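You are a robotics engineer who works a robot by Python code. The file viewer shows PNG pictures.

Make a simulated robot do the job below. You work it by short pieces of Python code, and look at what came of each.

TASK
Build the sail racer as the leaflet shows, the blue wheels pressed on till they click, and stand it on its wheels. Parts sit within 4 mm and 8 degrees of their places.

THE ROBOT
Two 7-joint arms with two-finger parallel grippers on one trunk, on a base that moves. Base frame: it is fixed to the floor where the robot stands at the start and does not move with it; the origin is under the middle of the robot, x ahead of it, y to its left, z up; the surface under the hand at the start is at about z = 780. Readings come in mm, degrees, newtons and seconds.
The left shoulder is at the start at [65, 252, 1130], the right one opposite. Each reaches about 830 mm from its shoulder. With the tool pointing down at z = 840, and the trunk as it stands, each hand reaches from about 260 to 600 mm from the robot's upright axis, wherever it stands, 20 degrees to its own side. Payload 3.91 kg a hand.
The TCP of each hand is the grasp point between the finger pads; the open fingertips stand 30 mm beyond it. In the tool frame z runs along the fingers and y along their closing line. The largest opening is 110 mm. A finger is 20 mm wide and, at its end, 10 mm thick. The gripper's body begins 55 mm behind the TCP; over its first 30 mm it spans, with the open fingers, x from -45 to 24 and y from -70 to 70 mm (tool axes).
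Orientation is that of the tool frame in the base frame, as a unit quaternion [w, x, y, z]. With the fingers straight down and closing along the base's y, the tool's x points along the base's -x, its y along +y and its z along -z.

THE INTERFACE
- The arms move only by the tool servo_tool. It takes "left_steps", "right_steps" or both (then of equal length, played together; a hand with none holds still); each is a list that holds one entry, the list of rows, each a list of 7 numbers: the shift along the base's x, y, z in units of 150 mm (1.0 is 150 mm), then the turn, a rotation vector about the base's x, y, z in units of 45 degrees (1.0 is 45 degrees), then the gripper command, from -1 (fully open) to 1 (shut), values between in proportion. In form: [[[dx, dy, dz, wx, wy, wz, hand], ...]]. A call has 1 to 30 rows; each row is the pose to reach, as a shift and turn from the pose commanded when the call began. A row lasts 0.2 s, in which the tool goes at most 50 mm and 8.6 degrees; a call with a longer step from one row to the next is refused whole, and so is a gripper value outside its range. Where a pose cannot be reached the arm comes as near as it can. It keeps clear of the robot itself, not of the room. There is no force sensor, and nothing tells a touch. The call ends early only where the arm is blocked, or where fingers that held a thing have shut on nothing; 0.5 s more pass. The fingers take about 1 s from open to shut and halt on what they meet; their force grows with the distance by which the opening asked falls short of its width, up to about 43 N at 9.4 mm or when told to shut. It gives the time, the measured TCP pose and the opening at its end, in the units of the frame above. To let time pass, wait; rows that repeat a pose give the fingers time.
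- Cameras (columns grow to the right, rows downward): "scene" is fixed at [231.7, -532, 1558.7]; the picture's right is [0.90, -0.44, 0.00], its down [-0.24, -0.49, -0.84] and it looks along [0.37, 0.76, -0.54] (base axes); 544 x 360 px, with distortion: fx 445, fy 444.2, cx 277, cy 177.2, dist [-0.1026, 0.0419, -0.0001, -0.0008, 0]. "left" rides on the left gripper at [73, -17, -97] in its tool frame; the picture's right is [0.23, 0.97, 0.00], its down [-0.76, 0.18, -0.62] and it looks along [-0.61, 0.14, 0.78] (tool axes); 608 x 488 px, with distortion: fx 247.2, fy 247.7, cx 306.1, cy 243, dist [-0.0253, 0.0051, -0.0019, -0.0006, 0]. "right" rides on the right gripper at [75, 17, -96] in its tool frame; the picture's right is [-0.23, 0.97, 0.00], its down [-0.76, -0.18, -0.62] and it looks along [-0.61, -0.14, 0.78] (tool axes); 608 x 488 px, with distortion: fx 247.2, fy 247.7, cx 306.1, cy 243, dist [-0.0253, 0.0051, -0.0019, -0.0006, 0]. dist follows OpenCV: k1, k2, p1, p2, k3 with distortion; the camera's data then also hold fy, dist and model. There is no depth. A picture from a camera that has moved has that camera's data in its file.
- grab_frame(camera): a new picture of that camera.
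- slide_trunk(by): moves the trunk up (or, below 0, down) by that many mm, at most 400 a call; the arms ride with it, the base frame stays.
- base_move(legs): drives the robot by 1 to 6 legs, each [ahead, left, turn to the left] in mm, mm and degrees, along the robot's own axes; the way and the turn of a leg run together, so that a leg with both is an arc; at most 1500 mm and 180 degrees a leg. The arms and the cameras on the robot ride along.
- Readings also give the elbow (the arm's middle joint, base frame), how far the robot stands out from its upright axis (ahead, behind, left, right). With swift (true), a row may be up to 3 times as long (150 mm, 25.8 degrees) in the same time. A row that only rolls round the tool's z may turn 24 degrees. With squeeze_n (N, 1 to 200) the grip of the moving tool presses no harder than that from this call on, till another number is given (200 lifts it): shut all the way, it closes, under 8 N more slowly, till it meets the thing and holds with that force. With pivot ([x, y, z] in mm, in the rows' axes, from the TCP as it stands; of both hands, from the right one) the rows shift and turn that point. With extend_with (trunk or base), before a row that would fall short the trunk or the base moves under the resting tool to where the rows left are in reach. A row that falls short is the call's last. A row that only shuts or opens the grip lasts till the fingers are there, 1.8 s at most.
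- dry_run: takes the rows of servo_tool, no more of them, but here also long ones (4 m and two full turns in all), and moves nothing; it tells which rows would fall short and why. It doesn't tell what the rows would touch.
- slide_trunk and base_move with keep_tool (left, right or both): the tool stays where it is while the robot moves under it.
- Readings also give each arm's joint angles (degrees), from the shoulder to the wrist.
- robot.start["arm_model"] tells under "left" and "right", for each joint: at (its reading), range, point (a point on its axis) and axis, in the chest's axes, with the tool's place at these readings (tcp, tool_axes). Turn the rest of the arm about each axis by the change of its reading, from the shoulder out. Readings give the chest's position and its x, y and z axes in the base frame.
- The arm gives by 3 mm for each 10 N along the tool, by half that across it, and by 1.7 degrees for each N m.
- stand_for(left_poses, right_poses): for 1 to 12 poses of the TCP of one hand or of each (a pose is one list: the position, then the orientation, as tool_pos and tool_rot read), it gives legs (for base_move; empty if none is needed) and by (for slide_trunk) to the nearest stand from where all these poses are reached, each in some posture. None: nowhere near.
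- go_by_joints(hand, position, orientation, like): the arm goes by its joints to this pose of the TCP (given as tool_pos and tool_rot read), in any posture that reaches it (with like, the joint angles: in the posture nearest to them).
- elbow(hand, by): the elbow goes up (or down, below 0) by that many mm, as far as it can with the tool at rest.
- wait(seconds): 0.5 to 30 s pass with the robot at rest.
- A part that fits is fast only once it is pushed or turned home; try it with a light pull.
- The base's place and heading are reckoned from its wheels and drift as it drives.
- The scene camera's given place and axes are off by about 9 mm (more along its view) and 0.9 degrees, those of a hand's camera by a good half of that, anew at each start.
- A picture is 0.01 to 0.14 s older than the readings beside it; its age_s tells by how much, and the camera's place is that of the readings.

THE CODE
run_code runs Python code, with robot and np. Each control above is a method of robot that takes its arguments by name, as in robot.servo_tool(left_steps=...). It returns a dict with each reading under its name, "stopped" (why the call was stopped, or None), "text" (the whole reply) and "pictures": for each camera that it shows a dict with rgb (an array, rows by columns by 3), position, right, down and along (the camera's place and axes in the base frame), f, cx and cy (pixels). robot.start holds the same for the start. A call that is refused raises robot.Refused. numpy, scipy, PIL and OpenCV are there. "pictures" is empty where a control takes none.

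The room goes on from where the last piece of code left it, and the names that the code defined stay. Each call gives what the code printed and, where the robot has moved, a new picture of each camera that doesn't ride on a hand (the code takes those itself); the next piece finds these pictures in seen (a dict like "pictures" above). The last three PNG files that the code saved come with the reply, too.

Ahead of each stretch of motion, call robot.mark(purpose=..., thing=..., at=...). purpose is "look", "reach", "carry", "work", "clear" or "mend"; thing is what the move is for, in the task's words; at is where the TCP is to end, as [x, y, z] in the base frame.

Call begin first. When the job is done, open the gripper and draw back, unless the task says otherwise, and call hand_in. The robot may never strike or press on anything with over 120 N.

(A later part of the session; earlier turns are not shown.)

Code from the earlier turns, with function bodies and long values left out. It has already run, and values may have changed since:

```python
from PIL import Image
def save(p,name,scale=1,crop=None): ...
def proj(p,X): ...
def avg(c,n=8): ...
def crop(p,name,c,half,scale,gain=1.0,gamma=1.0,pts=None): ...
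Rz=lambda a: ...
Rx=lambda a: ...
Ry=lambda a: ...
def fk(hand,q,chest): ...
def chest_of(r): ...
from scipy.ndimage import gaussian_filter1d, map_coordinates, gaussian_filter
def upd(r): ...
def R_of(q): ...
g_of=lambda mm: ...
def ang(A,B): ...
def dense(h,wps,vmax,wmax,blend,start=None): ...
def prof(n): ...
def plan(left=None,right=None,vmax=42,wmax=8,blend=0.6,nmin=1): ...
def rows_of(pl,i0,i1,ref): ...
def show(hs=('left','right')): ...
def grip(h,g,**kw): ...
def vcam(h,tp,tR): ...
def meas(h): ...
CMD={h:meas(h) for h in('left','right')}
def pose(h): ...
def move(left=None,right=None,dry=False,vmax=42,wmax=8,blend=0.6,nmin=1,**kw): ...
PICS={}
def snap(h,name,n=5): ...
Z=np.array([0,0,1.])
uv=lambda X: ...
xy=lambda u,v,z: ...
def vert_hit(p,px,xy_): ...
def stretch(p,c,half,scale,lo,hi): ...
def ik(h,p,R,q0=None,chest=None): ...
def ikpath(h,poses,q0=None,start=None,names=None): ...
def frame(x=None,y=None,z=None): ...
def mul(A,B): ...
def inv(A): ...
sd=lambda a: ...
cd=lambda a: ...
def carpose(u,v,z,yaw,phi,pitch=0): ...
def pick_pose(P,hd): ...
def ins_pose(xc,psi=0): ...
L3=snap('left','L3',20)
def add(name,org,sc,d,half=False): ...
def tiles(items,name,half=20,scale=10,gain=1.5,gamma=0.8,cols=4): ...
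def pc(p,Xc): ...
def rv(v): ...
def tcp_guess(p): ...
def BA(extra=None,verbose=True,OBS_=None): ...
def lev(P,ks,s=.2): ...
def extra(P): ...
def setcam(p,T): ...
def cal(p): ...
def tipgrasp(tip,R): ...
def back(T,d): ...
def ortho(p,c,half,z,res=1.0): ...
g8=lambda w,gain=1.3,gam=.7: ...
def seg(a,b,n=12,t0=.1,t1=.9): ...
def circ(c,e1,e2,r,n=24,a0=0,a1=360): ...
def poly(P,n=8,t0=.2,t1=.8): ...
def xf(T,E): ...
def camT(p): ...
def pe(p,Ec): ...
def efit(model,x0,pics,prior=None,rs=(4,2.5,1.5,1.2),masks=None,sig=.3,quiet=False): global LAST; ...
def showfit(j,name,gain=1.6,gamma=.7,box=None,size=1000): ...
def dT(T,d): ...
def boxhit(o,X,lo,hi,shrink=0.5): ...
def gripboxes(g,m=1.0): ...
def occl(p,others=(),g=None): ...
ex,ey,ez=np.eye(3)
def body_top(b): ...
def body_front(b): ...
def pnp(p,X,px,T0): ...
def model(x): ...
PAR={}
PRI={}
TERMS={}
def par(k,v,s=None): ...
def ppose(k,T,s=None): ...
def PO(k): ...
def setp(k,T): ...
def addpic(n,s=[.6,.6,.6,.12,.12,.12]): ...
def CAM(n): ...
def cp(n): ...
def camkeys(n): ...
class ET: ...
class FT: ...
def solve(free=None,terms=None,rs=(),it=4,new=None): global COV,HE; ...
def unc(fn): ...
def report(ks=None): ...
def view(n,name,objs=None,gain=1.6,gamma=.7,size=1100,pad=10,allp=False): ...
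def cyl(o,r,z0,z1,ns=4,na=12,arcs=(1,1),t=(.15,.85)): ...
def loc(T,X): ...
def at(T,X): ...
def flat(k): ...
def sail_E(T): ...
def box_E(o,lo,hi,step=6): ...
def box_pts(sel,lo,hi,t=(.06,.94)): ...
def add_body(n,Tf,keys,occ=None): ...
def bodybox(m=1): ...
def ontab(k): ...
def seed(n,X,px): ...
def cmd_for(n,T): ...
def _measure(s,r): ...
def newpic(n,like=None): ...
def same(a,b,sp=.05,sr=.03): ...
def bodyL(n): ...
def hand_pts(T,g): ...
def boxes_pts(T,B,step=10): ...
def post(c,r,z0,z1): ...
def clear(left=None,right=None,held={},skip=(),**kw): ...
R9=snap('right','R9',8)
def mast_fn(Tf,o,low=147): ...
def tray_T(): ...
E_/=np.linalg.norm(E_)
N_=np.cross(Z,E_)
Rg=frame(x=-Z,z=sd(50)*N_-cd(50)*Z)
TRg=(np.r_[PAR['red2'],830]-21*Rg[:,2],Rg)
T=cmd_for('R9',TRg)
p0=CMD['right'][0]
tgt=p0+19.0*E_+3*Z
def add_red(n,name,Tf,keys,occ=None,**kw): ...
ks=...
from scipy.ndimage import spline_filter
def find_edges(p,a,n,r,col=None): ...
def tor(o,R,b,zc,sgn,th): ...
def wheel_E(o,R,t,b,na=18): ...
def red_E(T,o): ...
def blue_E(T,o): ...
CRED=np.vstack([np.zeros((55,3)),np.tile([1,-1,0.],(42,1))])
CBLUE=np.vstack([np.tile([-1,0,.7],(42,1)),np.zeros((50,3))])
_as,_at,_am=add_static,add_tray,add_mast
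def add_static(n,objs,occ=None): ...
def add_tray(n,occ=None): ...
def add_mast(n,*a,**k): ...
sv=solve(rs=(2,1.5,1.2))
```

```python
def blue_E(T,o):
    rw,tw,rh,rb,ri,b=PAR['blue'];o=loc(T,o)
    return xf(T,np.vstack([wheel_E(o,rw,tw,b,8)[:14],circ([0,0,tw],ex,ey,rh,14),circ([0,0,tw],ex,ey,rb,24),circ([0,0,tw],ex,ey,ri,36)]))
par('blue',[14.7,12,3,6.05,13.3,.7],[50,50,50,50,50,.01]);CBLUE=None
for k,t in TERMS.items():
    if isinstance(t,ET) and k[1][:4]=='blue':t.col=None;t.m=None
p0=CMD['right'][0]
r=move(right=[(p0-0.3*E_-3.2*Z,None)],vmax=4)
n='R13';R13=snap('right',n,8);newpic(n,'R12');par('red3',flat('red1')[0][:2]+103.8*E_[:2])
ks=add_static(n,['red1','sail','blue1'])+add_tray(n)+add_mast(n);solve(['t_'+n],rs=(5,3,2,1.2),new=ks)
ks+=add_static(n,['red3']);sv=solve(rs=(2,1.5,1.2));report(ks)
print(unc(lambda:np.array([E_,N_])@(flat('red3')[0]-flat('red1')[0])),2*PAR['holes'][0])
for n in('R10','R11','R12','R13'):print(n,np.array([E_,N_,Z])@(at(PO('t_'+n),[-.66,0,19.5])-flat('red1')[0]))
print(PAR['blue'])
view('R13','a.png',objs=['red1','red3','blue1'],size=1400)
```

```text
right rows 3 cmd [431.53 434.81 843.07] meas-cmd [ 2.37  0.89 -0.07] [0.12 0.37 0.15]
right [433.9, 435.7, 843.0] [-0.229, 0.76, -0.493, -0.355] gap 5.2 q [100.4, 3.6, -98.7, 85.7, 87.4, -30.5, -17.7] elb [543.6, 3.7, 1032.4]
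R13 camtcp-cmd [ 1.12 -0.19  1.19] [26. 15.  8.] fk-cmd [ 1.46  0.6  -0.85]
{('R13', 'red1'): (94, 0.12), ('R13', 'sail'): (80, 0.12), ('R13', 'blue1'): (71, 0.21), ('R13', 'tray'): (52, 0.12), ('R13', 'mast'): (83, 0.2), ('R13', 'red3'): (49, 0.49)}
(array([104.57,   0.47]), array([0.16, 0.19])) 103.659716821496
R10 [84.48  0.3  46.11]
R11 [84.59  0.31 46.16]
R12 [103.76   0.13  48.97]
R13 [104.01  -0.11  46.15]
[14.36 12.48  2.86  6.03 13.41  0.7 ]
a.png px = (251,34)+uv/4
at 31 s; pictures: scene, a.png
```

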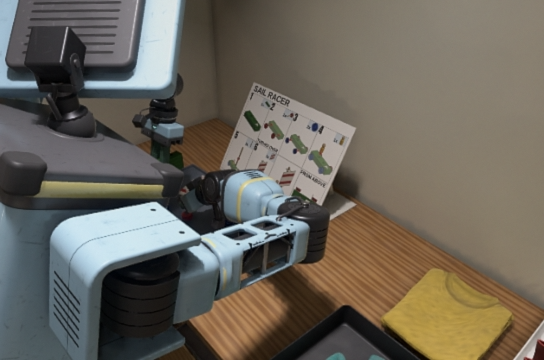

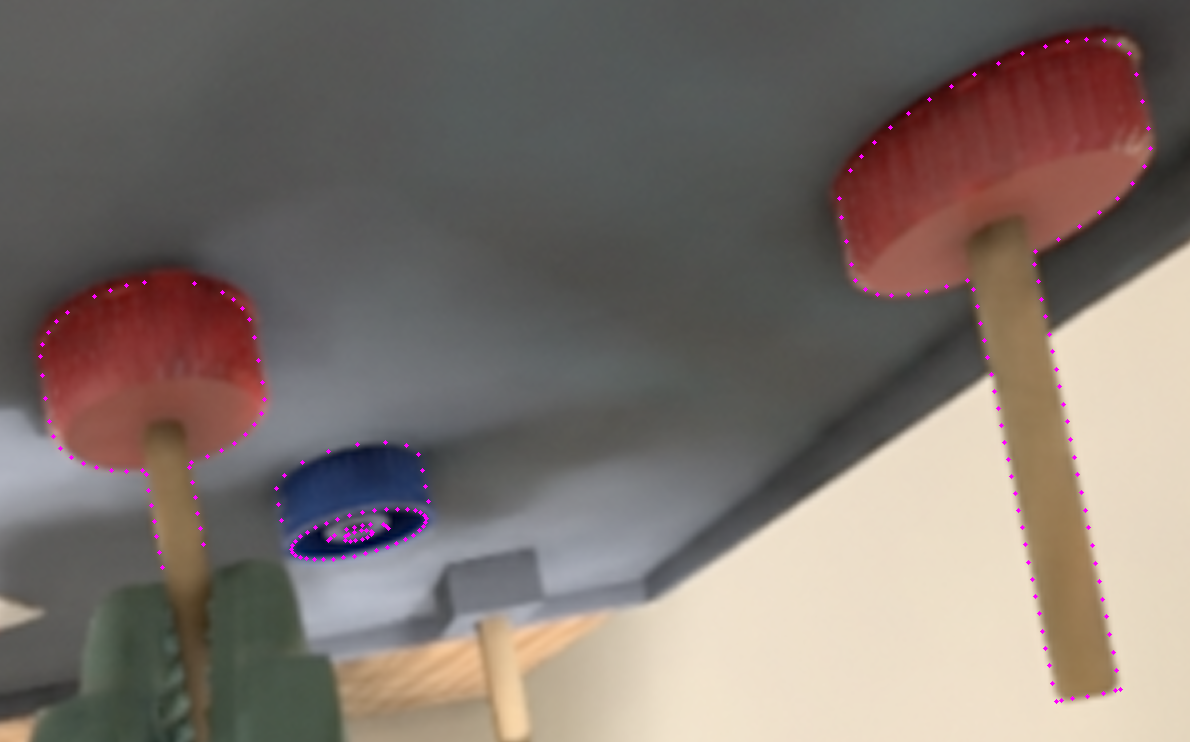

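```python
def find_edges(p,a,n,r,col=None):
    if 'spl' not in p: p['spl']=[spline_filter((p['f32'][...,c].astype(float)/255)**2.2,3) for c in range(3)]
    s_=np.arange(-r-2,r+2.01,.2);t=np.stack([n[:,1],-n[:,0]],1)
    Q=a[:,None,None]+s_[None,:,None,None]*n[:,None,None]+np.array([-1,-.5,0,.5,1])[None,None,:,None]*t[:,None,None]
    I=np.stack([map_coordinates(p['spl'][c],[Q[...,1],Q[...,0]],order=3,prefilter=False,mode='nearest').mean(2) for c in range(3)],-1)
    m=np.maximum(I.mean((1,2)),1e-3);I=I*(255/2.2*m**(1/2.2-1))[:,None,None]
    if col is not None:
        c=np.broadcast_to(np.array(col,float),(len(a),3));use=np.abs(c).sum(1)>0;J=(I*c[:,None]).sum(2);ra=np.abs(c).max(1)==2
        J[ra]=60*J[ra]/((np.abs(I)*np.abs(c)[:,None]).sum(2)[ra]+1e-3)
        I[use]=0;I[use,:,0]=J[use]
    G=np.linalg.norm(gaussian_filter1d(I,2.5,axis=1,order=1),axis=2)*5
    Gm=np.where((G>=np.roll(G,1,1))&(G>=np.roll(G,-1,1))&(np.abs(s_)<=r)[None],G*np.exp(-.5*(s_/r)**2),0)
    k=np.clip(Gm.argmax(1),1,len(s_)-2);i=np.arange(len(a));g0,g1,g2=G[i,k-1],G[i,k],G[i,k+1]
    off=s_[k]+.2*np.clip(.5*(g0-g2)/(g0-2*g1+g2-1e-9),-1,1)
    H_,W_=p['f32'].shape[:2];ok=(Gm.max(1)>0)&(a[:,0]>2)&(a[:,1]>2)&(a[:,0]<W_-3)&(a[:,1]<H_-3)
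    return a+off[:,None]*n,np.clip((g1-1.5)/5,0,1)*ok
CRED[55:]=[2,-2,0]
p0=CMD['right'][0]
r=move(right=[(p0-0.55*E_+0.3*Z,None)],vmax=4)
n='R14';R14=snap('right',n,8);newpic(n,'R13');par('red4',PAR['red3']-.5*E_[:2])
ks=add_static(n,['red1','sail','blue1'])+add_tray(n)+add_mast(n);solve(['t_'+n],rs=(5,3,2,1.2),new=ks)
ks+=add_static(n,['red4']);sv=solve(rs=(2.5,1.5,1.2));report(ks)
for k in('red2','red3','red4'):print(unc(lambda:np.array([E_,N_])@(flat(k)[0]-flat('red1')[0])),2*PAR['holes'][0])
for n in('R10','R11','R12','R13','R14'):print(n,np.array([E_,N_,Z])@(at(PO('t_'+n),[-.66,0,19.5])-flat('red1')[0]))
for k in('he_left','he_right','z0','red','blue','holes','body','sail','bL'):print(k,PAR[k],sv[k])
view('R14','a.png',objs=['red1','red4','blue1'],size=1400)
```

```text
right rows 1 cmd [431.03 434.59 843.37] meas-cmd [1.17 0.31 0.03] [0.18 0.28 0.17]
right [432.2, 434.9, 843.4] [-0.23, 0.761, -0.493, -0.355] gap 5.2 q [100.5, 3.6, -98.8, 86.0, 87.0, -30.3, -17.2] elb [543.6, 3.7, 1032.4]
R14 camtcp-cmd [0.37 0.42 0.39] [24. 19. 10.] fk-cmd [ 0.59  0.89 -0.28]
{('R14', 'red1'): (90, 0.14), ('R14', 'sail'): (82, 0.14), ('R14', 'blue1'): (62, 0.3), ('R14', 'tray'): (52, 0.11), ('R14', 'mast'): (77, 0.22), ('R14', 'red4'): (47, 0.36)}
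(array([83.49, -0.07]), array([0.09, 0.09])) 103.39770905220472
(array([104.6 ,  -0.07]), array([0.15, 0.15])) 103.39770905220472
(array([103.  ,   0.22]), array([0.15, 0.15])) 103.39770905220472
R10 [84.42  0.41 46.53]
R11 [84.67  0.26 46.62]
R12 [103.9    0.07  49.45]
R13 [104.13  -0.17  46.71]
R14 [102.54   0.19  46.62]
he_left [ 2.43  2.56 -4.32  0.09  0.01  0.31] [0.19 0.18 0.33 0.05 0.06 0.06]
he_right [-11.81   0.53  -0.31   0.56  -0.44  -0.1 ] [0.16 0.18 0.3  0.05 0.04 0.05]
z0 [784.21] [0.29]
red [15.79 12.97  2.99 70.14  2.1 ] [0.03 0.12 0.01 0.11 0.14]
blue [13.78 12.92  2.83  6.04 13.43  0.7 ] [0.07 0.08 0.09 0.06 0.04 0.01]
holes [51.7  -4.08  3.75] [0.08 0.04 0.02]
body [148.73  43.69  23.81  41.45  69.45  28.09  19.93   9.42 -25.6    9.64] [0.22 0.08 0.06 0.1  0.14 0.1  0.1  0.06 0.14 0.04]
sail [95.48 83.86  1.84 13.84 27.96] [0.13 0.15 0.09 0.06 0.07]
bL [ 0.24  0.3  -0.81 -0.4   0.09 -0.35] [0.16 0.1  0.32 0.11 0.09 0.08]
a.png px = (248,32)+uv/4
at 31 s; pictures: scene, a.png
```

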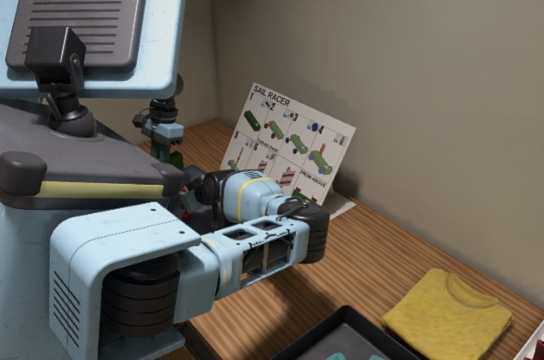

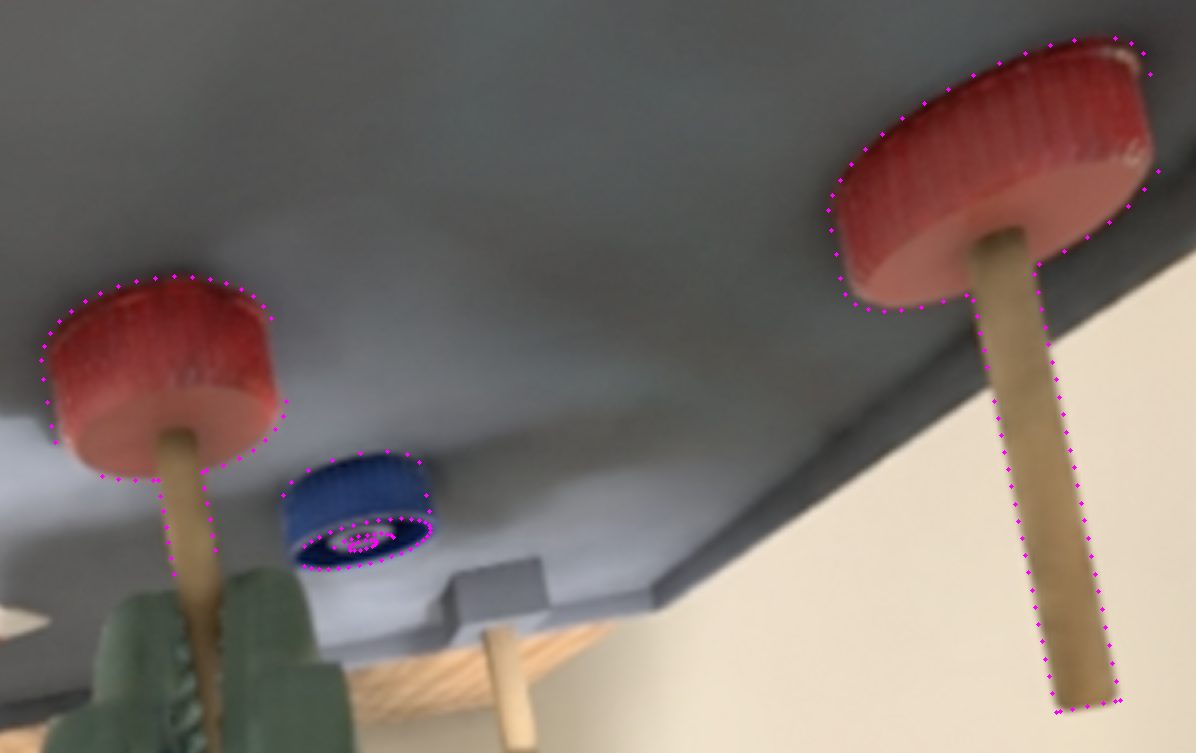

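```python
def find_edges(p,a,n,r,col=None):
    if 'spl' not in p: p['spl']=[spline_filter((p['f32'][...,c].astype(float)/255)**2.2,3) for c in range(3)]
    s_=np.arange(-r-2,r+2.01,.2);t=np.stack([n[:,1],-n[:,0]],1)
    Q=a[:,None,None]+s_[None,:,None,None]*n[:,None,None]+np.array([-1,-.5,0,.5,1])[None,None,:,None]*t[:,None,None]
    I=np.stack([map_coordinates(p['spl'][c],[Q[...,1],Q[...,0]],order=3,prefilter=False,mode='nearest').mean(2) for c in range(3)],-1)
    Ig=255*np.maximum(I,0)**(1/2.2);m=np.maximum(I.mean((1,2)),1e-3);I=I*(255/2.2*m**(1/2.2-1))[:,None,None]
    if col is not None:
        c=np.broadcast_to(np.array(col,float),(len(a),3));use=np.abs(c).sum(1)>0;J=(I*c[:,None]).sum(2);ra=np.abs(c).max(1)==2
        J[ra]=(Ig*c[:,None]).sum(2)[ra]/2
        I[use]=0;I[use,:,0]=J[use]
    G=np.linalg.norm(gaussian_filter1d(I,2.5,axis=1,order=1),axis=2)*5
    Gm=np.where((G>=np.roll(G,1,1))&(G>=np.roll(G,-1,1))&(np.abs(s_)<=r)[None],G*np.exp(-.5*(s_/r)**2),0)
    k=np.clip(Gm.argmax(1),1,len(s_)-2);i=np.arange(len(a));g0,g1,g2=G[i,k-1],G[i,k],G[i,k+1]
    off=s_[k]+.2*np.clip(.5*(g0-g2)/(g0-2*g1+g2-1e-9),-1,1)
    H_,W_=p['f32'].shape[:2];ok=(Gm.max(1)>0)&(a[:,0]>2)&(a[:,1]>2)&(a[:,0]<W_-3)&(a[:,1]<H_-3)
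    return a+off[:,None]*n,np.clip((g1-1.5)/5,0,1)*ok
PAR['red'][:]=[14.8,12,2.98,69.6,1];PAR['blue'][0]=14.6;PRI['blue'][1][0]=.02
sv=solve(rs=(2,1.5,1.2))
for k in('red2','red3','red4'):print(unc(lambda:np.array([E_,N_])@(flat(k)[0]-flat('red1')[0])),2*PAR['holes'][0])
for k in('he_left','he_right','z0','red','blue','holes','body','sail','bL'):print(k,PAR[k],sv[k])
def tipof(k): return flat(k)[0]+PAR['red'][3]*Z
def hole(T,s_,side=1): return at(T,[s_*PAR['holes'][0],side*PAR['body'][1]/2,PAR['holes'][1]])
def car_over(h,pitch):
    e=tipof('red4')-tipof('red1');e/=np.linalg.norm(e);n_=np.cross(Z,e);R=rv(-pitch*n_)@np.array([-e,-Z,-n_]).T
    T=(np.zeros(3),R);m=(hole(T,1)+hole(T,-1))/2;return (tipof('red4')+tipof('red1'))/2+h*Z-m,R
C=car_over(6,2);print(hole(C,1)-tipof('red1'),hole(C,-1)-tipof('red4'))
TL=cmd_for('L9',mul(C,inv(PO('bL'))))
mid=(flat('red1')[0]+flat('red4')[0])/2;mid[2]=0
TObs=(mid-75*N_+872*Z-30*Rg[:,2],Rg)
robot.mark(purpose='clear',thing='axle with red wheel',at=TObs[0].tolist())
grip('right',g_of(26))
rw=[(*back(CMD['right'],35),g_of(30)),(*TObs,-1)]
lw=[(TL[0]+50*Z,TL[1]),(TL[0]+18*Z,TL[1])]
clear(left=lw,right=rw,held={'left':(PO('bL'),bodybox(0))},skip=['red2'],vmax=16)
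move(left=lw,right=rw,dry=True,vmax=16)
```

```text
(array([83.63, -0.06]), array([0.09, 0.09])) 103.50179203488089
(array([104.4 ,  -0.41]), array([0.15, 0.15])) 103.50179203488089
(array([102.75,  -0.04]), array([0.15, 0.15])) 103.50179203488089
he_left [ 2.27  2.58 -4.41  0.11  0.07  0.31] [0.19 0.18 0.33 0.05 0.06 0.06]
he_right [-11.88   0.67  -0.34   0.58  -0.42  -0.04] [0.16 0.18 0.3  0.05 0.04 0.05]
z0 [784.31] [0.29]
red [14.74 12.39  2.98 69.95  0.96] [0.02 0.11 0.01 0.11 0.12]
blue [14.69 12.6   2.84  6.04 13.44  0.7 ] [0.02 0.08 0.09 0.06 0.04 0.01]
holes [51.75 -4.08  3.76] [0.08 0.04 0.02]
body [148.86  43.77  23.83  41.45  69.49  28.14  19.89   9.44 -25.7    9.65] [0.22 0.08 0.06 0.1  0.14 0.1  0.1  0.06 0.14 0.04]
sail [95.49 83.8   1.42 13.83 27.94] [0.13 0.15 0.09 0.06 0.07]
bL [ 0.15  0.31 -0.67 -0.38  0.19 -0.35] [0.16 0.1  0.32 0.11 0.09 0.08]
[-0.32 -0.14  4.19] [0.32 0.14 7.81]
right [432.3, 434.9, 843.9] [-0.23, 0.761, -0.493, -0.355] gap 25.9 q [100.5, 3.7, -98.7, 86.0, 87.0, -30.4, -17.2] elb [544.8, 5.4, 1031.3]
{'hands': [42, 38, 37, 41, 45, 41, 37, 37, 39], 'left-red1': (25, 8), 'right-z': (38, 0), 'right-driver': (51, 0), 'right-red1': (47, 5)}
dry 9 every row is in reach
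at 32 s; pictures: scene
```

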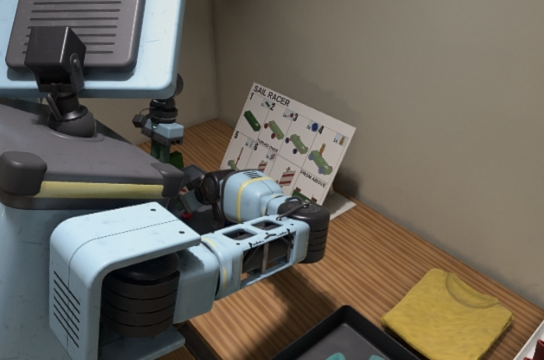

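```python
n='R15';R15=snap('right',n,8);newpic(n,'R14');TERMS.pop(('R14','red4'))
ks=add_static(n,['red1','sail','blue1','red4'])+add_tray(n);solve(['t_'+n,'red4'],rs=(4,2,1.2),new=ks);report(ks)
print(unc(lambda:np.array([E_,N_])@(flat('red4')[0]-flat('red1')[0])))
C=car_over(6,2);TL=cmd_for('L9',mul(C,inv(PO('bL'))))
lw=[(TL[0]+48*Z+6*N_,TL[1]),(TL[0]+6*Z,TL[1])]
robot.mark(purpose='carry',thing='green body',at=(TL[0]+6*Z).tolist())
r=move(left=lw,right=rw,vmax=15)
R16=snap('right','R16',8);L16=snap('left','L16',12);save(R16,'r.png',2);save(L16,'l.png',2)
```

```text
R15 camtcp-cmd [ 0.4  -0.1  -0.63] [25. 14. 13.] fk-cmd [ 1.69  0.59 -0.  ]
{('R15', 'red1'): (94, 0.13), ('R15', 'sail'): (76, 0.12), ('R15', 'blue1'): (38, 0.24), ('R15', 'red4'): (91, 0.26), ('R15', 'tray'): (50, 0.14)}
(array([102.83,  -0.43]), array([0.09, 0.11]))
left rows 10 cmd [388.5  427.81 916.98] meas-cmd [ 0.3  -0.91 -0.38] [-0.06 -0.09  0.02]
right rows 10 cmd [418.87 338.24 891.28] meas-cmd [ 1.83 -0.24 -1.58] [-0.05 -0.01  0.04]
left [388.8, 426.9, 916.6] [-0.114, -0.202, 0.972, -0.024] gap 23.5 q [-34.2, 138.2, 49.9, 121.2, 112.9, -67.2, 67.1] elb [230.0, 635.2, 1240.1]
right [420.7, 338.0, 889.7] [-0.23, 0.76, -0.494, -0.354] gap 109.7 q [106.3, 19.9, -99.1, 111.4, 75.9, -32.1, -0.7] elb [572.7, -84.7, 1064.4]
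R16 camtcp-cmd [ 0.77  0.4  -0.5 ] [  0. -28.   8.] fk-cmd [ 1.86  0.43 -0.16]
L16 camtcp-cmd [ 1.42  0.78 -0.31] [ -3. -13.  24.] fk-cmd [ 0.61 -0.31 -0.54]
at 34 s; pictures: scene, r.png, l.png
```

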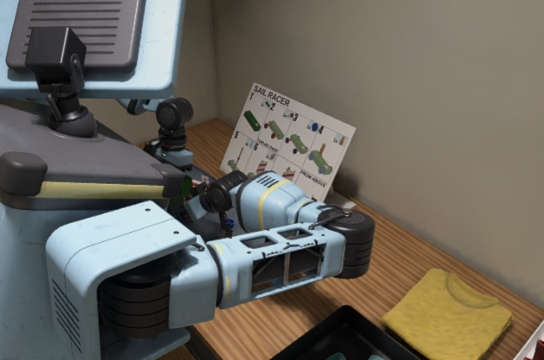

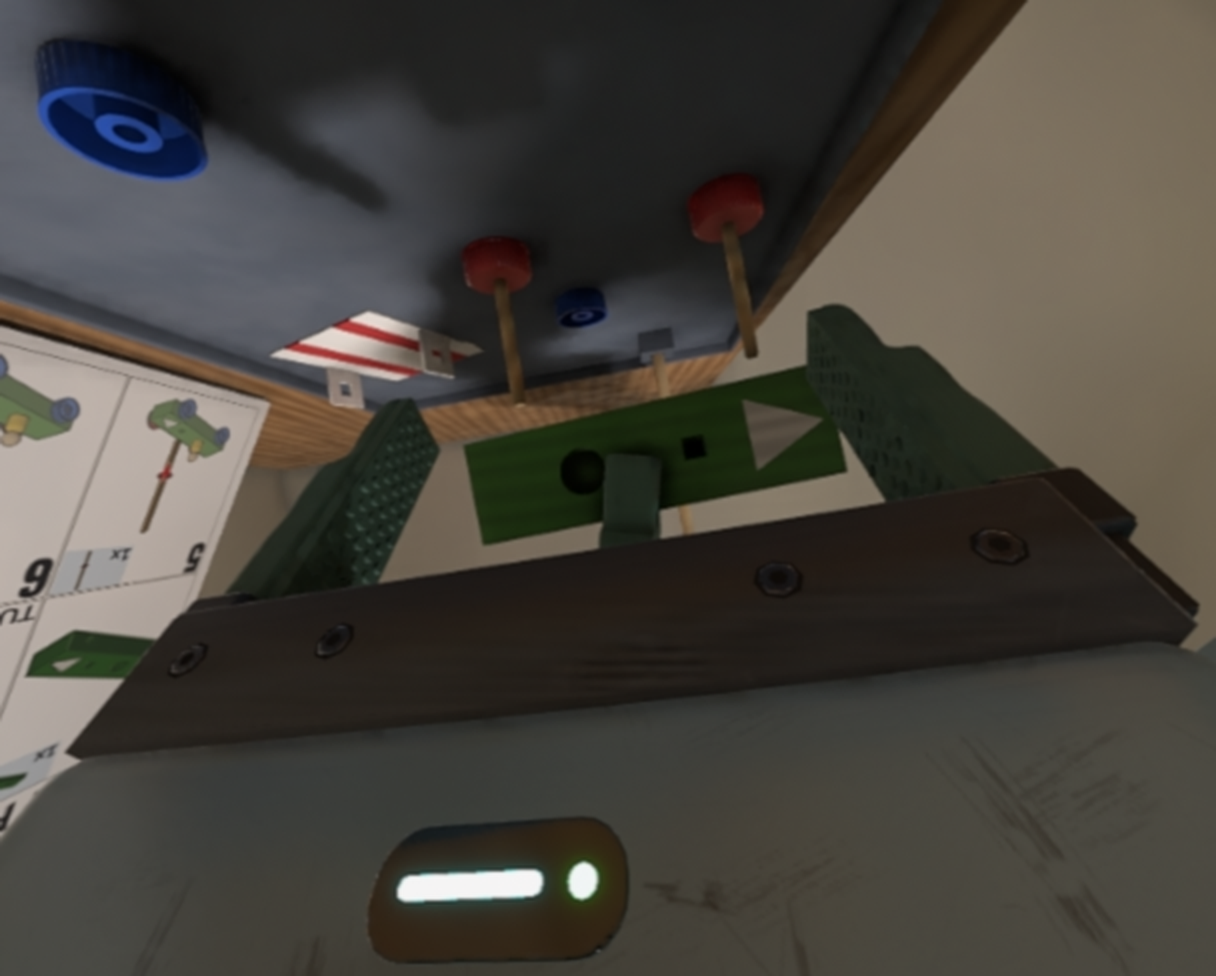

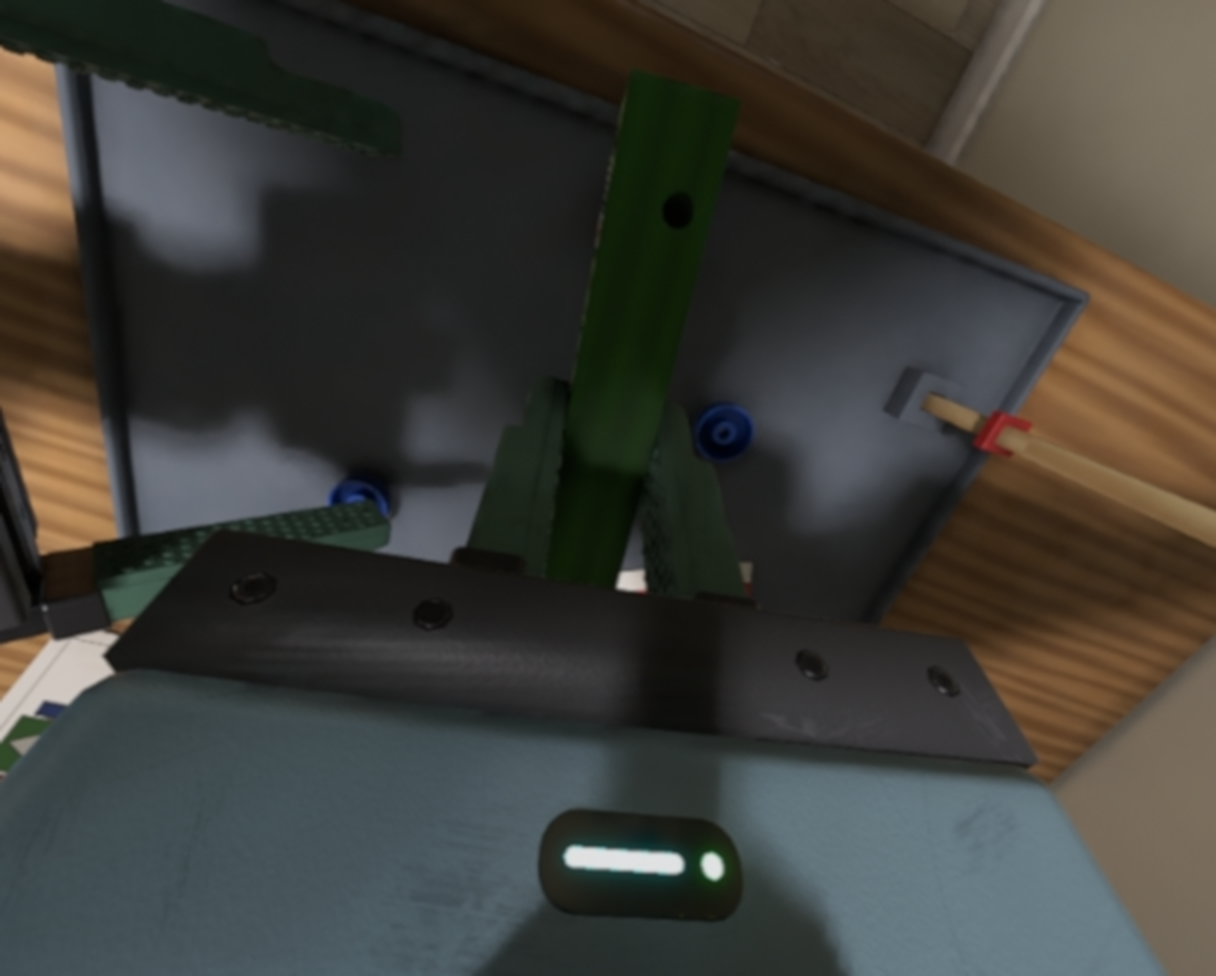

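```python
def step_thread(i,prev,full=False,axles=True):
    nl,nr,c='L%d'%i,'R%d'%i,'c%d'%i
    newpic(nl,'L%d'%prev if 't_L%d'%prev in PAR else None);newpic(nr,'R%d'%prev)
    pk='c%d'%prev
    inh=(lambda:mul(inv(PO('t_L%d'%prev)),PO(pk))) if pk in PAR else (lambda:PO('bL'))
    ppose(c,mul(PO('t_'+nl),inh()))
    TERMS[('tie',c)]=FT(lambda:same(mul(inv(PO('t_'+nl)),PO(c)),inh(),np.array([.2,.05,.2]),np.array([.07,.3,.07])),['t_'+nl,c]+(['t_L%d'%prev,pk] if pk in PAR else ['bL']))
    ol=lambda:[(PO(c),bodybox(1.5)),(PO('t_'+nr),gripboxes(PICS[nr]['st']['right_finger_gap']))]
    orr=lambda:[(PO(c),bodybox(1.5)),(PO('t_'+nl),gripboxes(PICS[nl]['st']['left_finger_gap']))]
    k1=add_static(nl,['blue1','blue2'],ol)+add_tray(nl,ol)+add_mast(nl,ol)+add_static(nr,(['red1','red4'] if axles else [])+['sail','blue1','blue2'],orr)+add_tray(nr,orr)
    solve(['t_'+nl,'t_'+nr,c],rs=(5,3,2),new=k1)
    k1+=add_body(nl,lambda:PO(c),[c])+add_body(nr,lambda:PO(c),[c],lambda:orr()[1:])
    solve(['t_'+nl,'t_'+nr,c],rs=(3,2,1.2),new=k1)
    solve(None if full else ['t_'+nl,'t_'+nr,c],rs=(1.2,),new=k1);report(k1)
    M=np.array([E_,N_,Z])
    print('front',*unc(lambda:M@(hole(PO(c),1)-tipof('red1'))));print('rear',*unc(lambda:M@(hole(PO(c),-1)-tipof('red4'))))
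    print('tilt',np.degrees(M[:2]@-PO(c)[1][:,1]),'act-cmd',M@(PO('t_'+nl)[0]-CMD['left'][0]),PAR['t_'+nl],PAR['t_'+nr])
step_thread(16,9,True)
view('R16','a.png',size=1500);view('L16','b.png',size=1500);crop(R16,'c.png',(62,55),(50,42),10,2.5)
```

```text
{('L16', 'blue1'): (68, 0.31), ('L16', 'blue2'): (14, 0.85), ('L16', 'tray'): (65, 0.19), ('L16', 'mast'): (112, 0.25), ('R16', 'red1'): (94, 0.16), ('R16', 'red4'): (90, 0.18), ('R16', 'sail'): (78, 0.13), ('R16', 'blue1'): (80, 0.23), ('R16', 'blue2'): (46, 0.25), ('R16', 'tray'): (74, 0.17), ('L16', 'body'): (61, 0.18), ('R16', 'body'): (130, 0.08)}
front [-0.45  0.21 11.38] [0.08 0.19 0.1 ]
rear [ 0.06  0.13 14.91] [0.11 0.2  0.1 ]
tilt [-1.95  0.12] act-cmd [ 0.56 -0.28  0.5 ] [-0.24  0.04  0.84 -0.03 -0.   -0.04] [ 0.64 -0.29  0.56  0.01 -0.03 -0.06]
a.png px = (4,7)+uv/3
b.png px = (16,0)+uv/2
c.png px = (12,13)+uv/10
at 34 s; pictures: a.png, b.png, c.png
```

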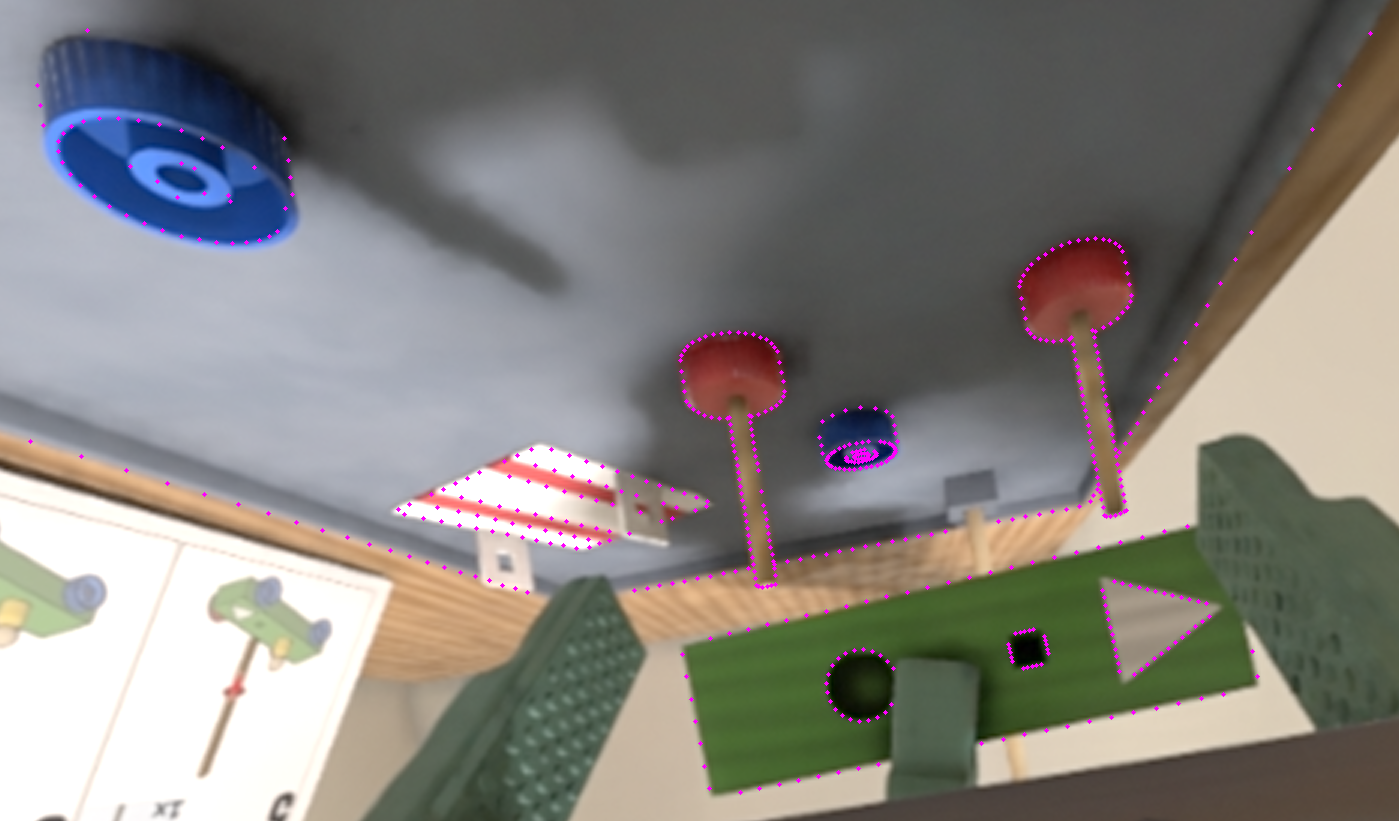

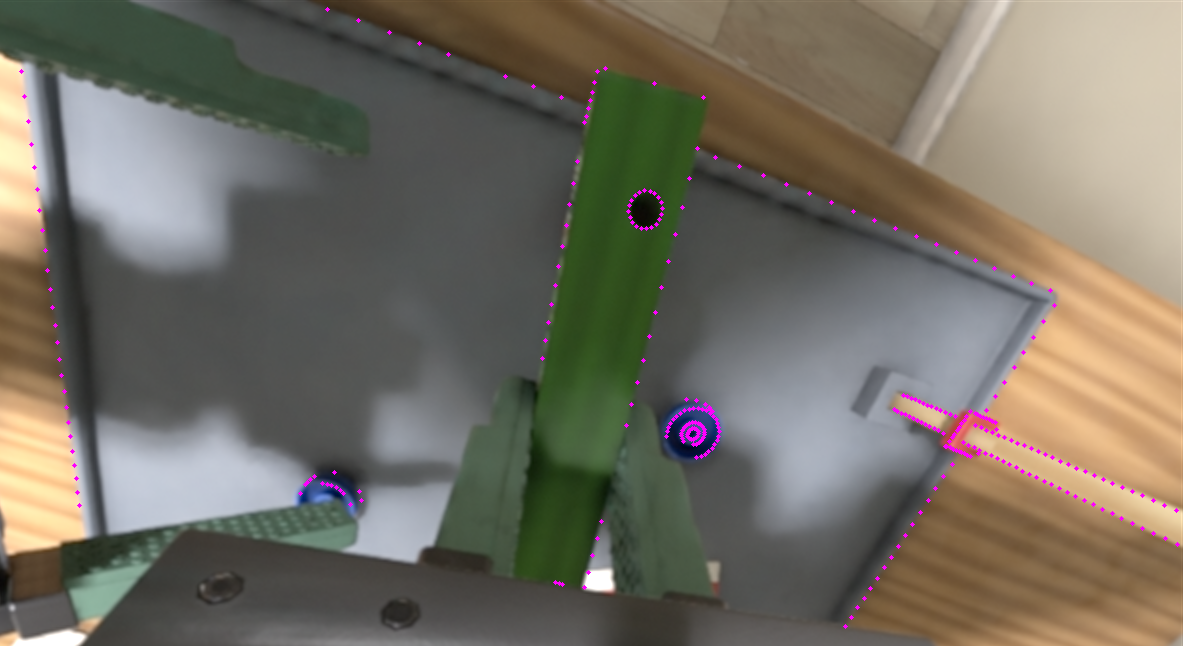

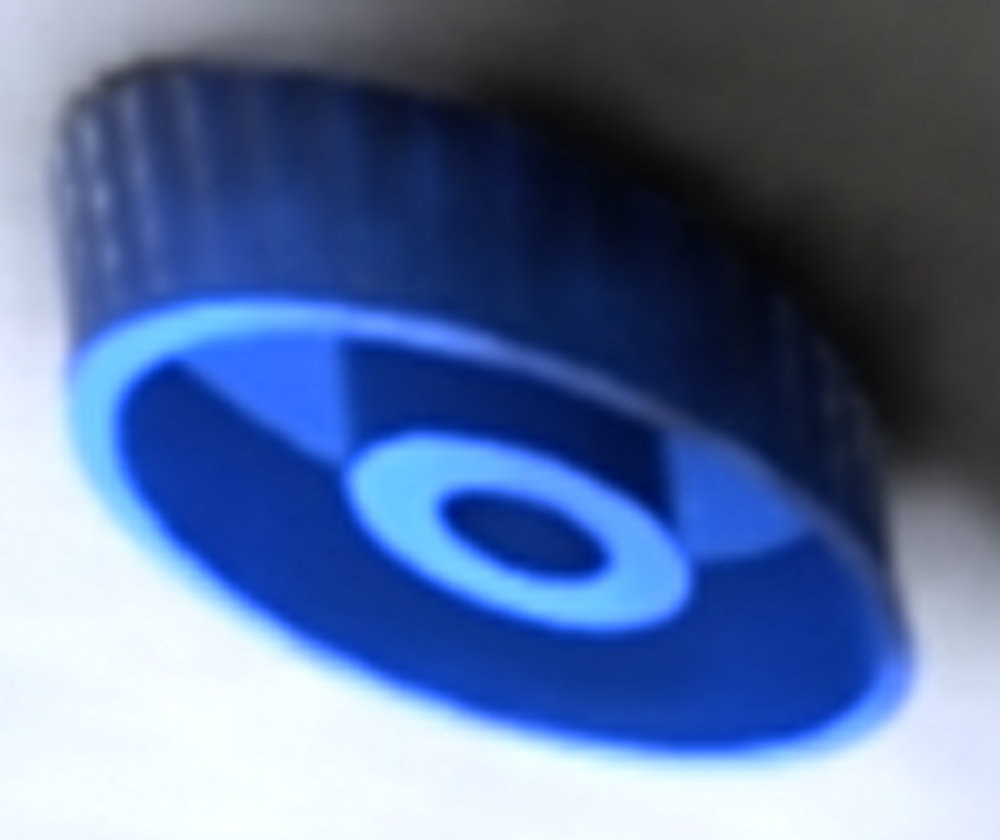

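```python
R16b=avg('right',24)
Image.fromarray(np.vstack([np.hstack([stretch(R16b,(32,205),16,16,40,150),stretch(R16b,(94,205),16,16,40,150),stretch(R9,(77,203),16,16,40,150)]),np.hstack([stretch(L3,(41,35),16,16,50,160),stretch(L3,(96,107),16,16,50,160),stretch(L3,(100,140),16,16,50,160)])])[::-1,::-1]).save('a.png')
save(R15,'b.png',2)
c=cp('R16');b=flat('blue2')[0]
for d in(6,9,10.5):pass
crop(R16,'c.png',(62,55),(50,42),10,2.5,1,np.vstack([proj(c,circ(b+z*Z,ex,ey,13.4,60)[:,:3]) for z in(2,12.6)]))
```

```text
c.png px = (12,13)+uv/10
at 34 s; pictures: a.png, b.png, c.png
```

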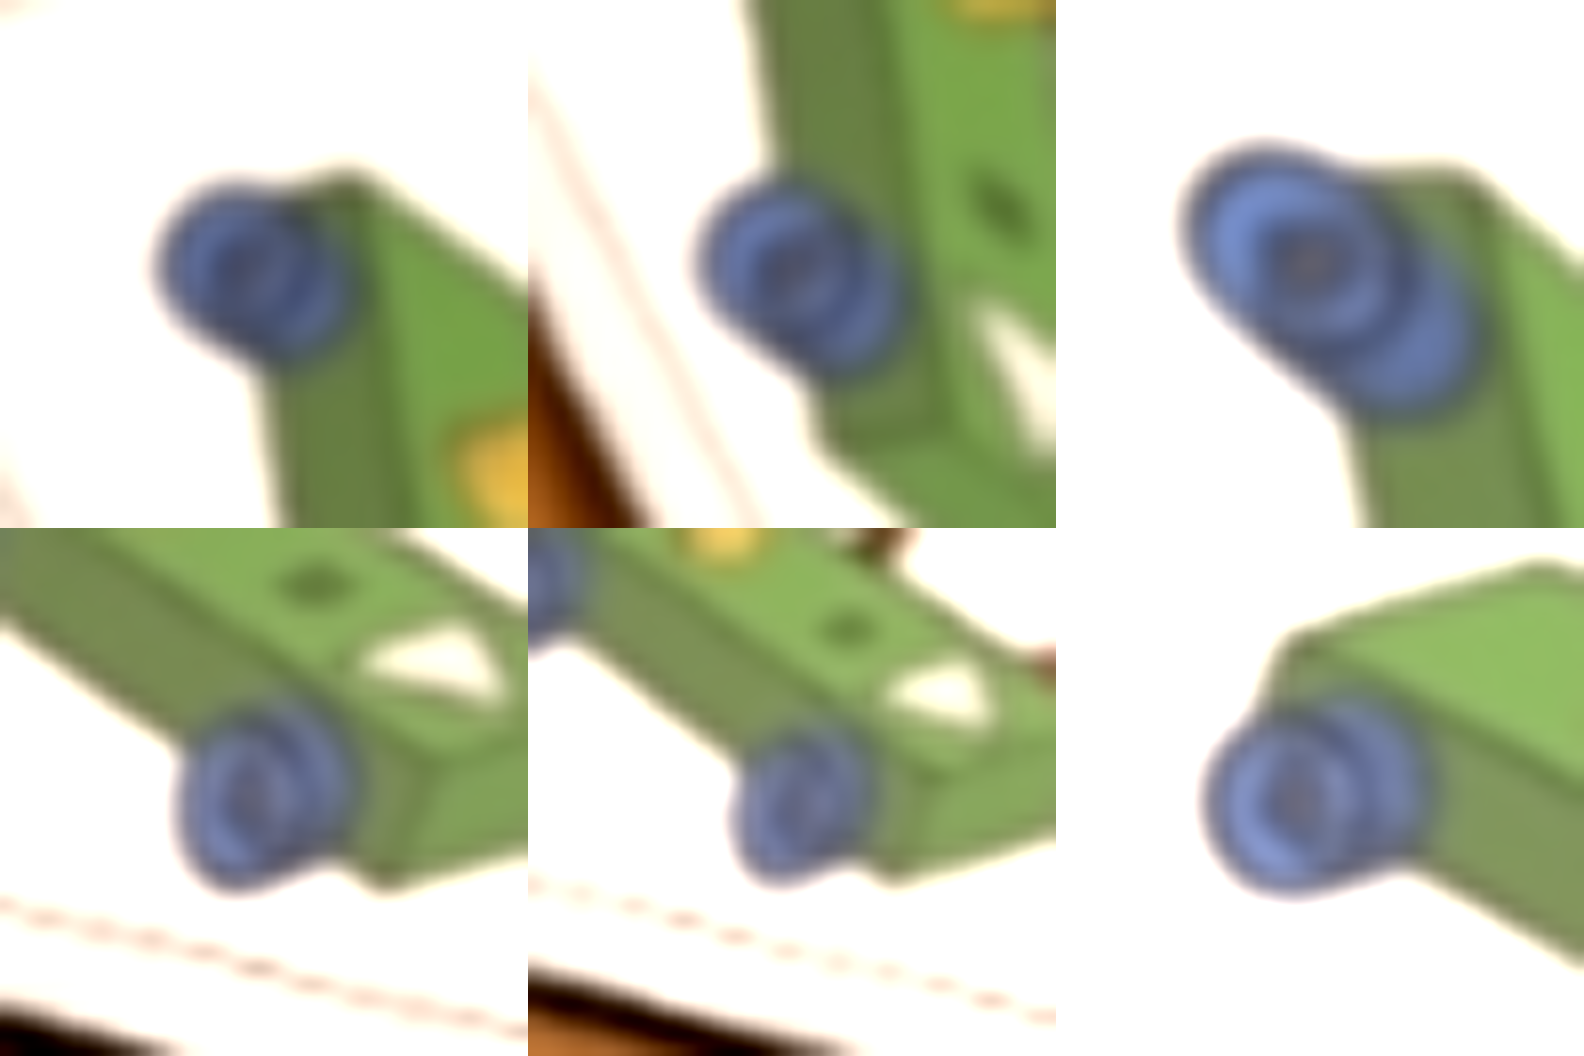

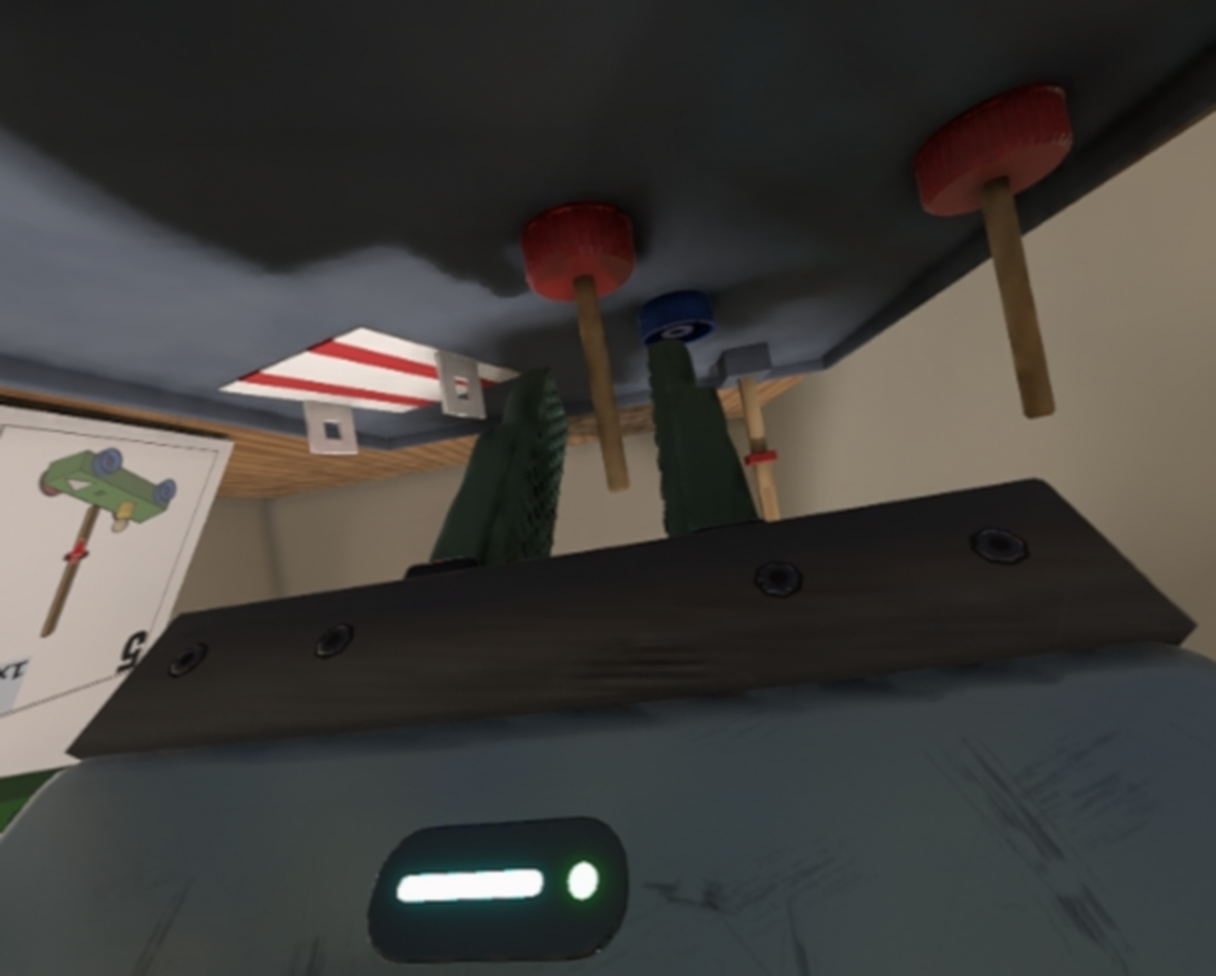

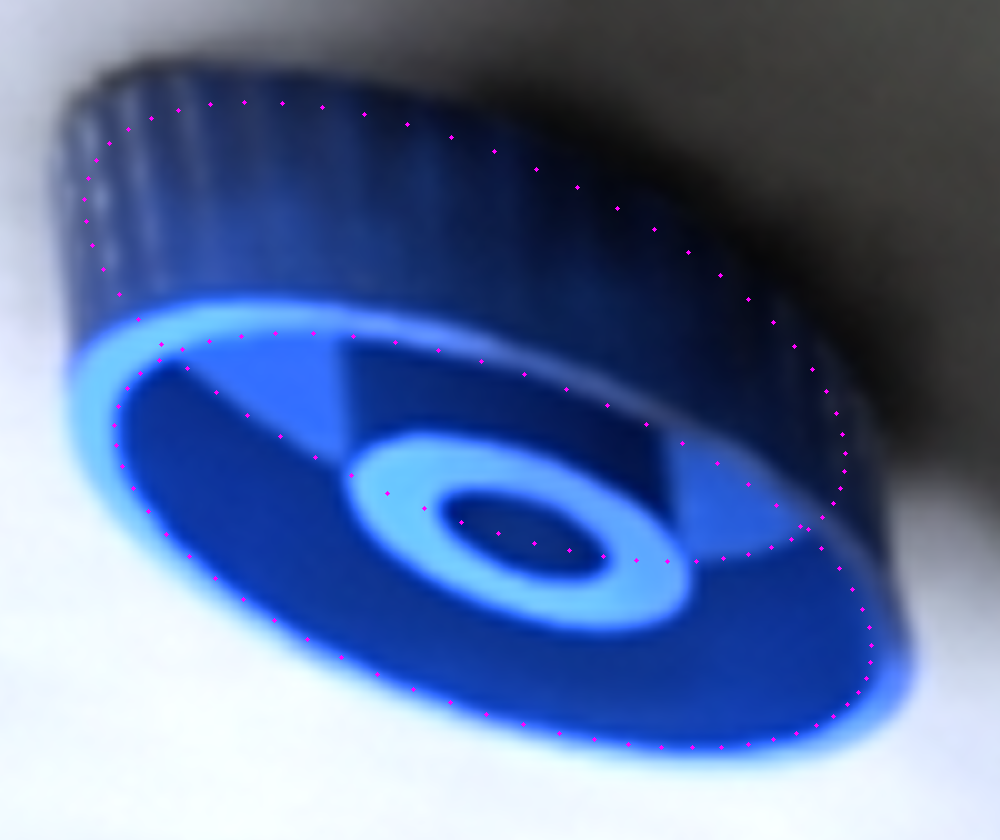

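```python
robot.mark(purpose='work',thing='green body onto the axles',at=(CMD['left'][0]-68*Z).tolist())
r=move(left=[(CMD['left'][0]+.3*E_-.2*N_-10*Z,None)],vmax=4)
snap('right','R17',6);snap('left','L17',8);step_thread(17,16)
```

```text
left rows 5 cmd [388.85 427.75 906.98] meas-cmd [ 0.05 -1.05 -0.28] [-0.17 -0.12  0.03]
left [388.9, 426.7, 906.7] [-0.114, -0.202, 0.972, -0.025] gap 23.5 q [-35.2, 138.6, 49.2, 120.9, 111.7, -66.0, 67.2] elb [231.4, 636.5, 1236.5]
R17 camtcp-cmd [ 0.9   0.21 -0.18] [ -2. -34.   7.] fk-cmd [ 1.44  0.39 -0.17]
L17 camtcp-cmd [0.39 2.01 0.12] [-10.   6.  27.] fk-cmd [ 1.17  0.54 -0.23]
{('L17', 'blue1'): (68, 0.35), ('L17', 'blue2'): (26, 0.72), ('L17', 'tray'): (65, 0.15), ('L17', 'mast'): (101, 0.21), ('R17', 'red1'): (86, 0.13), ('R17', 'red4'): (81, 0.18), ('R17', 'sail'): (81, 0.2), ('R17', 'blue1'): (81, 0.21), ('R17', 'blue2'): (61, 0.36), ('R17', 'tray'): (69, 0.24), ('L17', 'body'): (58, 0.16), ('R17', 'body'): (132, 0.1)}
front [-0.06  0.78  1.47] [0.06 0.13 0.08]
rear [0.44 0.74 5.22] [0.06 0.12 0.07]
tilt [-2.07  0.29] act-cmd [0.56 0.66 0.53] [ 0.03  0.35  0.61 -0.02 -0.16 -0.05] [ 1.13  0.13  0.93 -0.23 -0.05  0.18]
at 36 s; pictures: scene
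```

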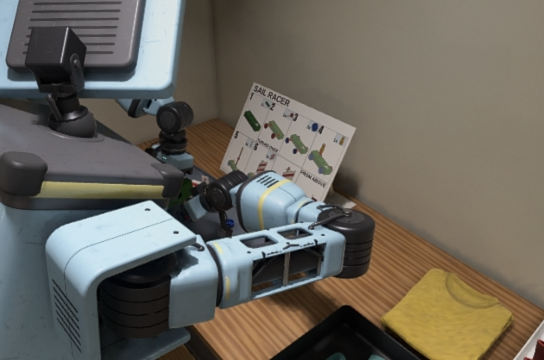

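```python
M_=np.array([E_,N_,Z])
def settle(i,n=3):
    nl,nr,c='L%d'%i,'R%d'%i,'c%d'%i;k1=[k for k in TERMS if k[0] in(nl,nr)]
    for _ in range(n):
        solve(['t_'+nl,'t_'+nr,c],rs=(2.5,1.5),new=k1,it=10)
        print('front',M_@(hole(PO(c),1)-tipof('red1')),'rear',M_@(hole(PO(c),-1)-tipof('red4')),'tilt',np.degrees(M_[:2]@-PO(c)[1][:,1]),PAR['t_'+nl],PAR['t_'+nr])
    report(k1)
settle(16,2);PAR['t_R17'][:]=PAR['t_R16'];settle(17)
view('R17','a.png',size=1500);view('L17','b.png',objs=['blue1','mast'],size=1500)
```

```text
front [-0.42  0.13 11.4 ] rear [ 0.09  0.09 14.92] tilt [-1.95  0.15] [-0.19  0.02  0.85 -0.02 -0.02 -0.01] [ 0.69 -0.33  0.56  0.01 -0.01 -0.06]
front [-0.42  0.13 11.4 ] rear [ 0.09  0.09 14.92] tilt [-1.95  0.15] [-0.19  0.02  0.85 -0.02 -0.03 -0.01] [ 0.69 -0.33  0.56  0.01 -0.01 -0.06]
{('L16', 'blue1'): (68, 0.36), ('L16', 'blue2'): (19, 0.89), ('L16', 'tray'): (65, 0.18), ('L16', 'mast'): (112, 0.25), ('R16', 'red1'): (94, 0.16), ('R16', 'red4'): (92, 0.18), ('R16', 'sail'): (81, 0.14), ('R16', 'blue1'): (86, 0.27), ('R16', 'blue2'): (55, 0.38), ('R16', 'tray'): (76, 0.19), ('L16', 'body'): (61, 0.18), ('R16', 'body'): (130, 0.08)}
front [-0.1   0.56  1.29] rear [0.41 0.54 4.94] tilt [-2.01  0.27] [ 0.14  0.14  0.58  0.03 -0.17 -0.02] [ 0.94 -0.32  0.29 -0.02  0.09 -0.03]
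front [-0.12  0.57  1.27] rear [0.39 0.53 4.92] tilt [-2.02  0.26] [ 0.12  0.13  0.55  0.03 -0.16 -0.03] [ 0.87 -0.33  0.24 -0.    0.1  -0.06]
front [-0.12  0.57  1.27] rear [0.39 0.53 4.92] tilt [-2.02  0.26] [ 0.12  0.13  0.55  0.03 -0.16 -0.03] [ 0.87 -0.33  0.24 -0.    0.1  -0.06]
{('L17', 'blue1'): (68, 0.38), ('L17', 'blue2'): (26, 0.87), ('L17', 'tray'): (65, 0.19), ('L17', 'mast'): (106, 0.22), ('R17', 'red1'): (85, 0.13), ('R17', 'red4'): (81, 0.16), ('R17', 'sail'): (81, 0.13), ('R17', 'blue1'): (86, 0.27), ('R17', 'blue2'): (55, 0.34), ('R17', 'tray'): (72, 0.15), ('L17', 'body'): (60, 0.17), ('R17', 'body'): (132, 0.1)}
a.png px = (4,5)+uv/3
b.png px = (338,190)+uv/5
at 36 s; pictures: a.png, b.png
```

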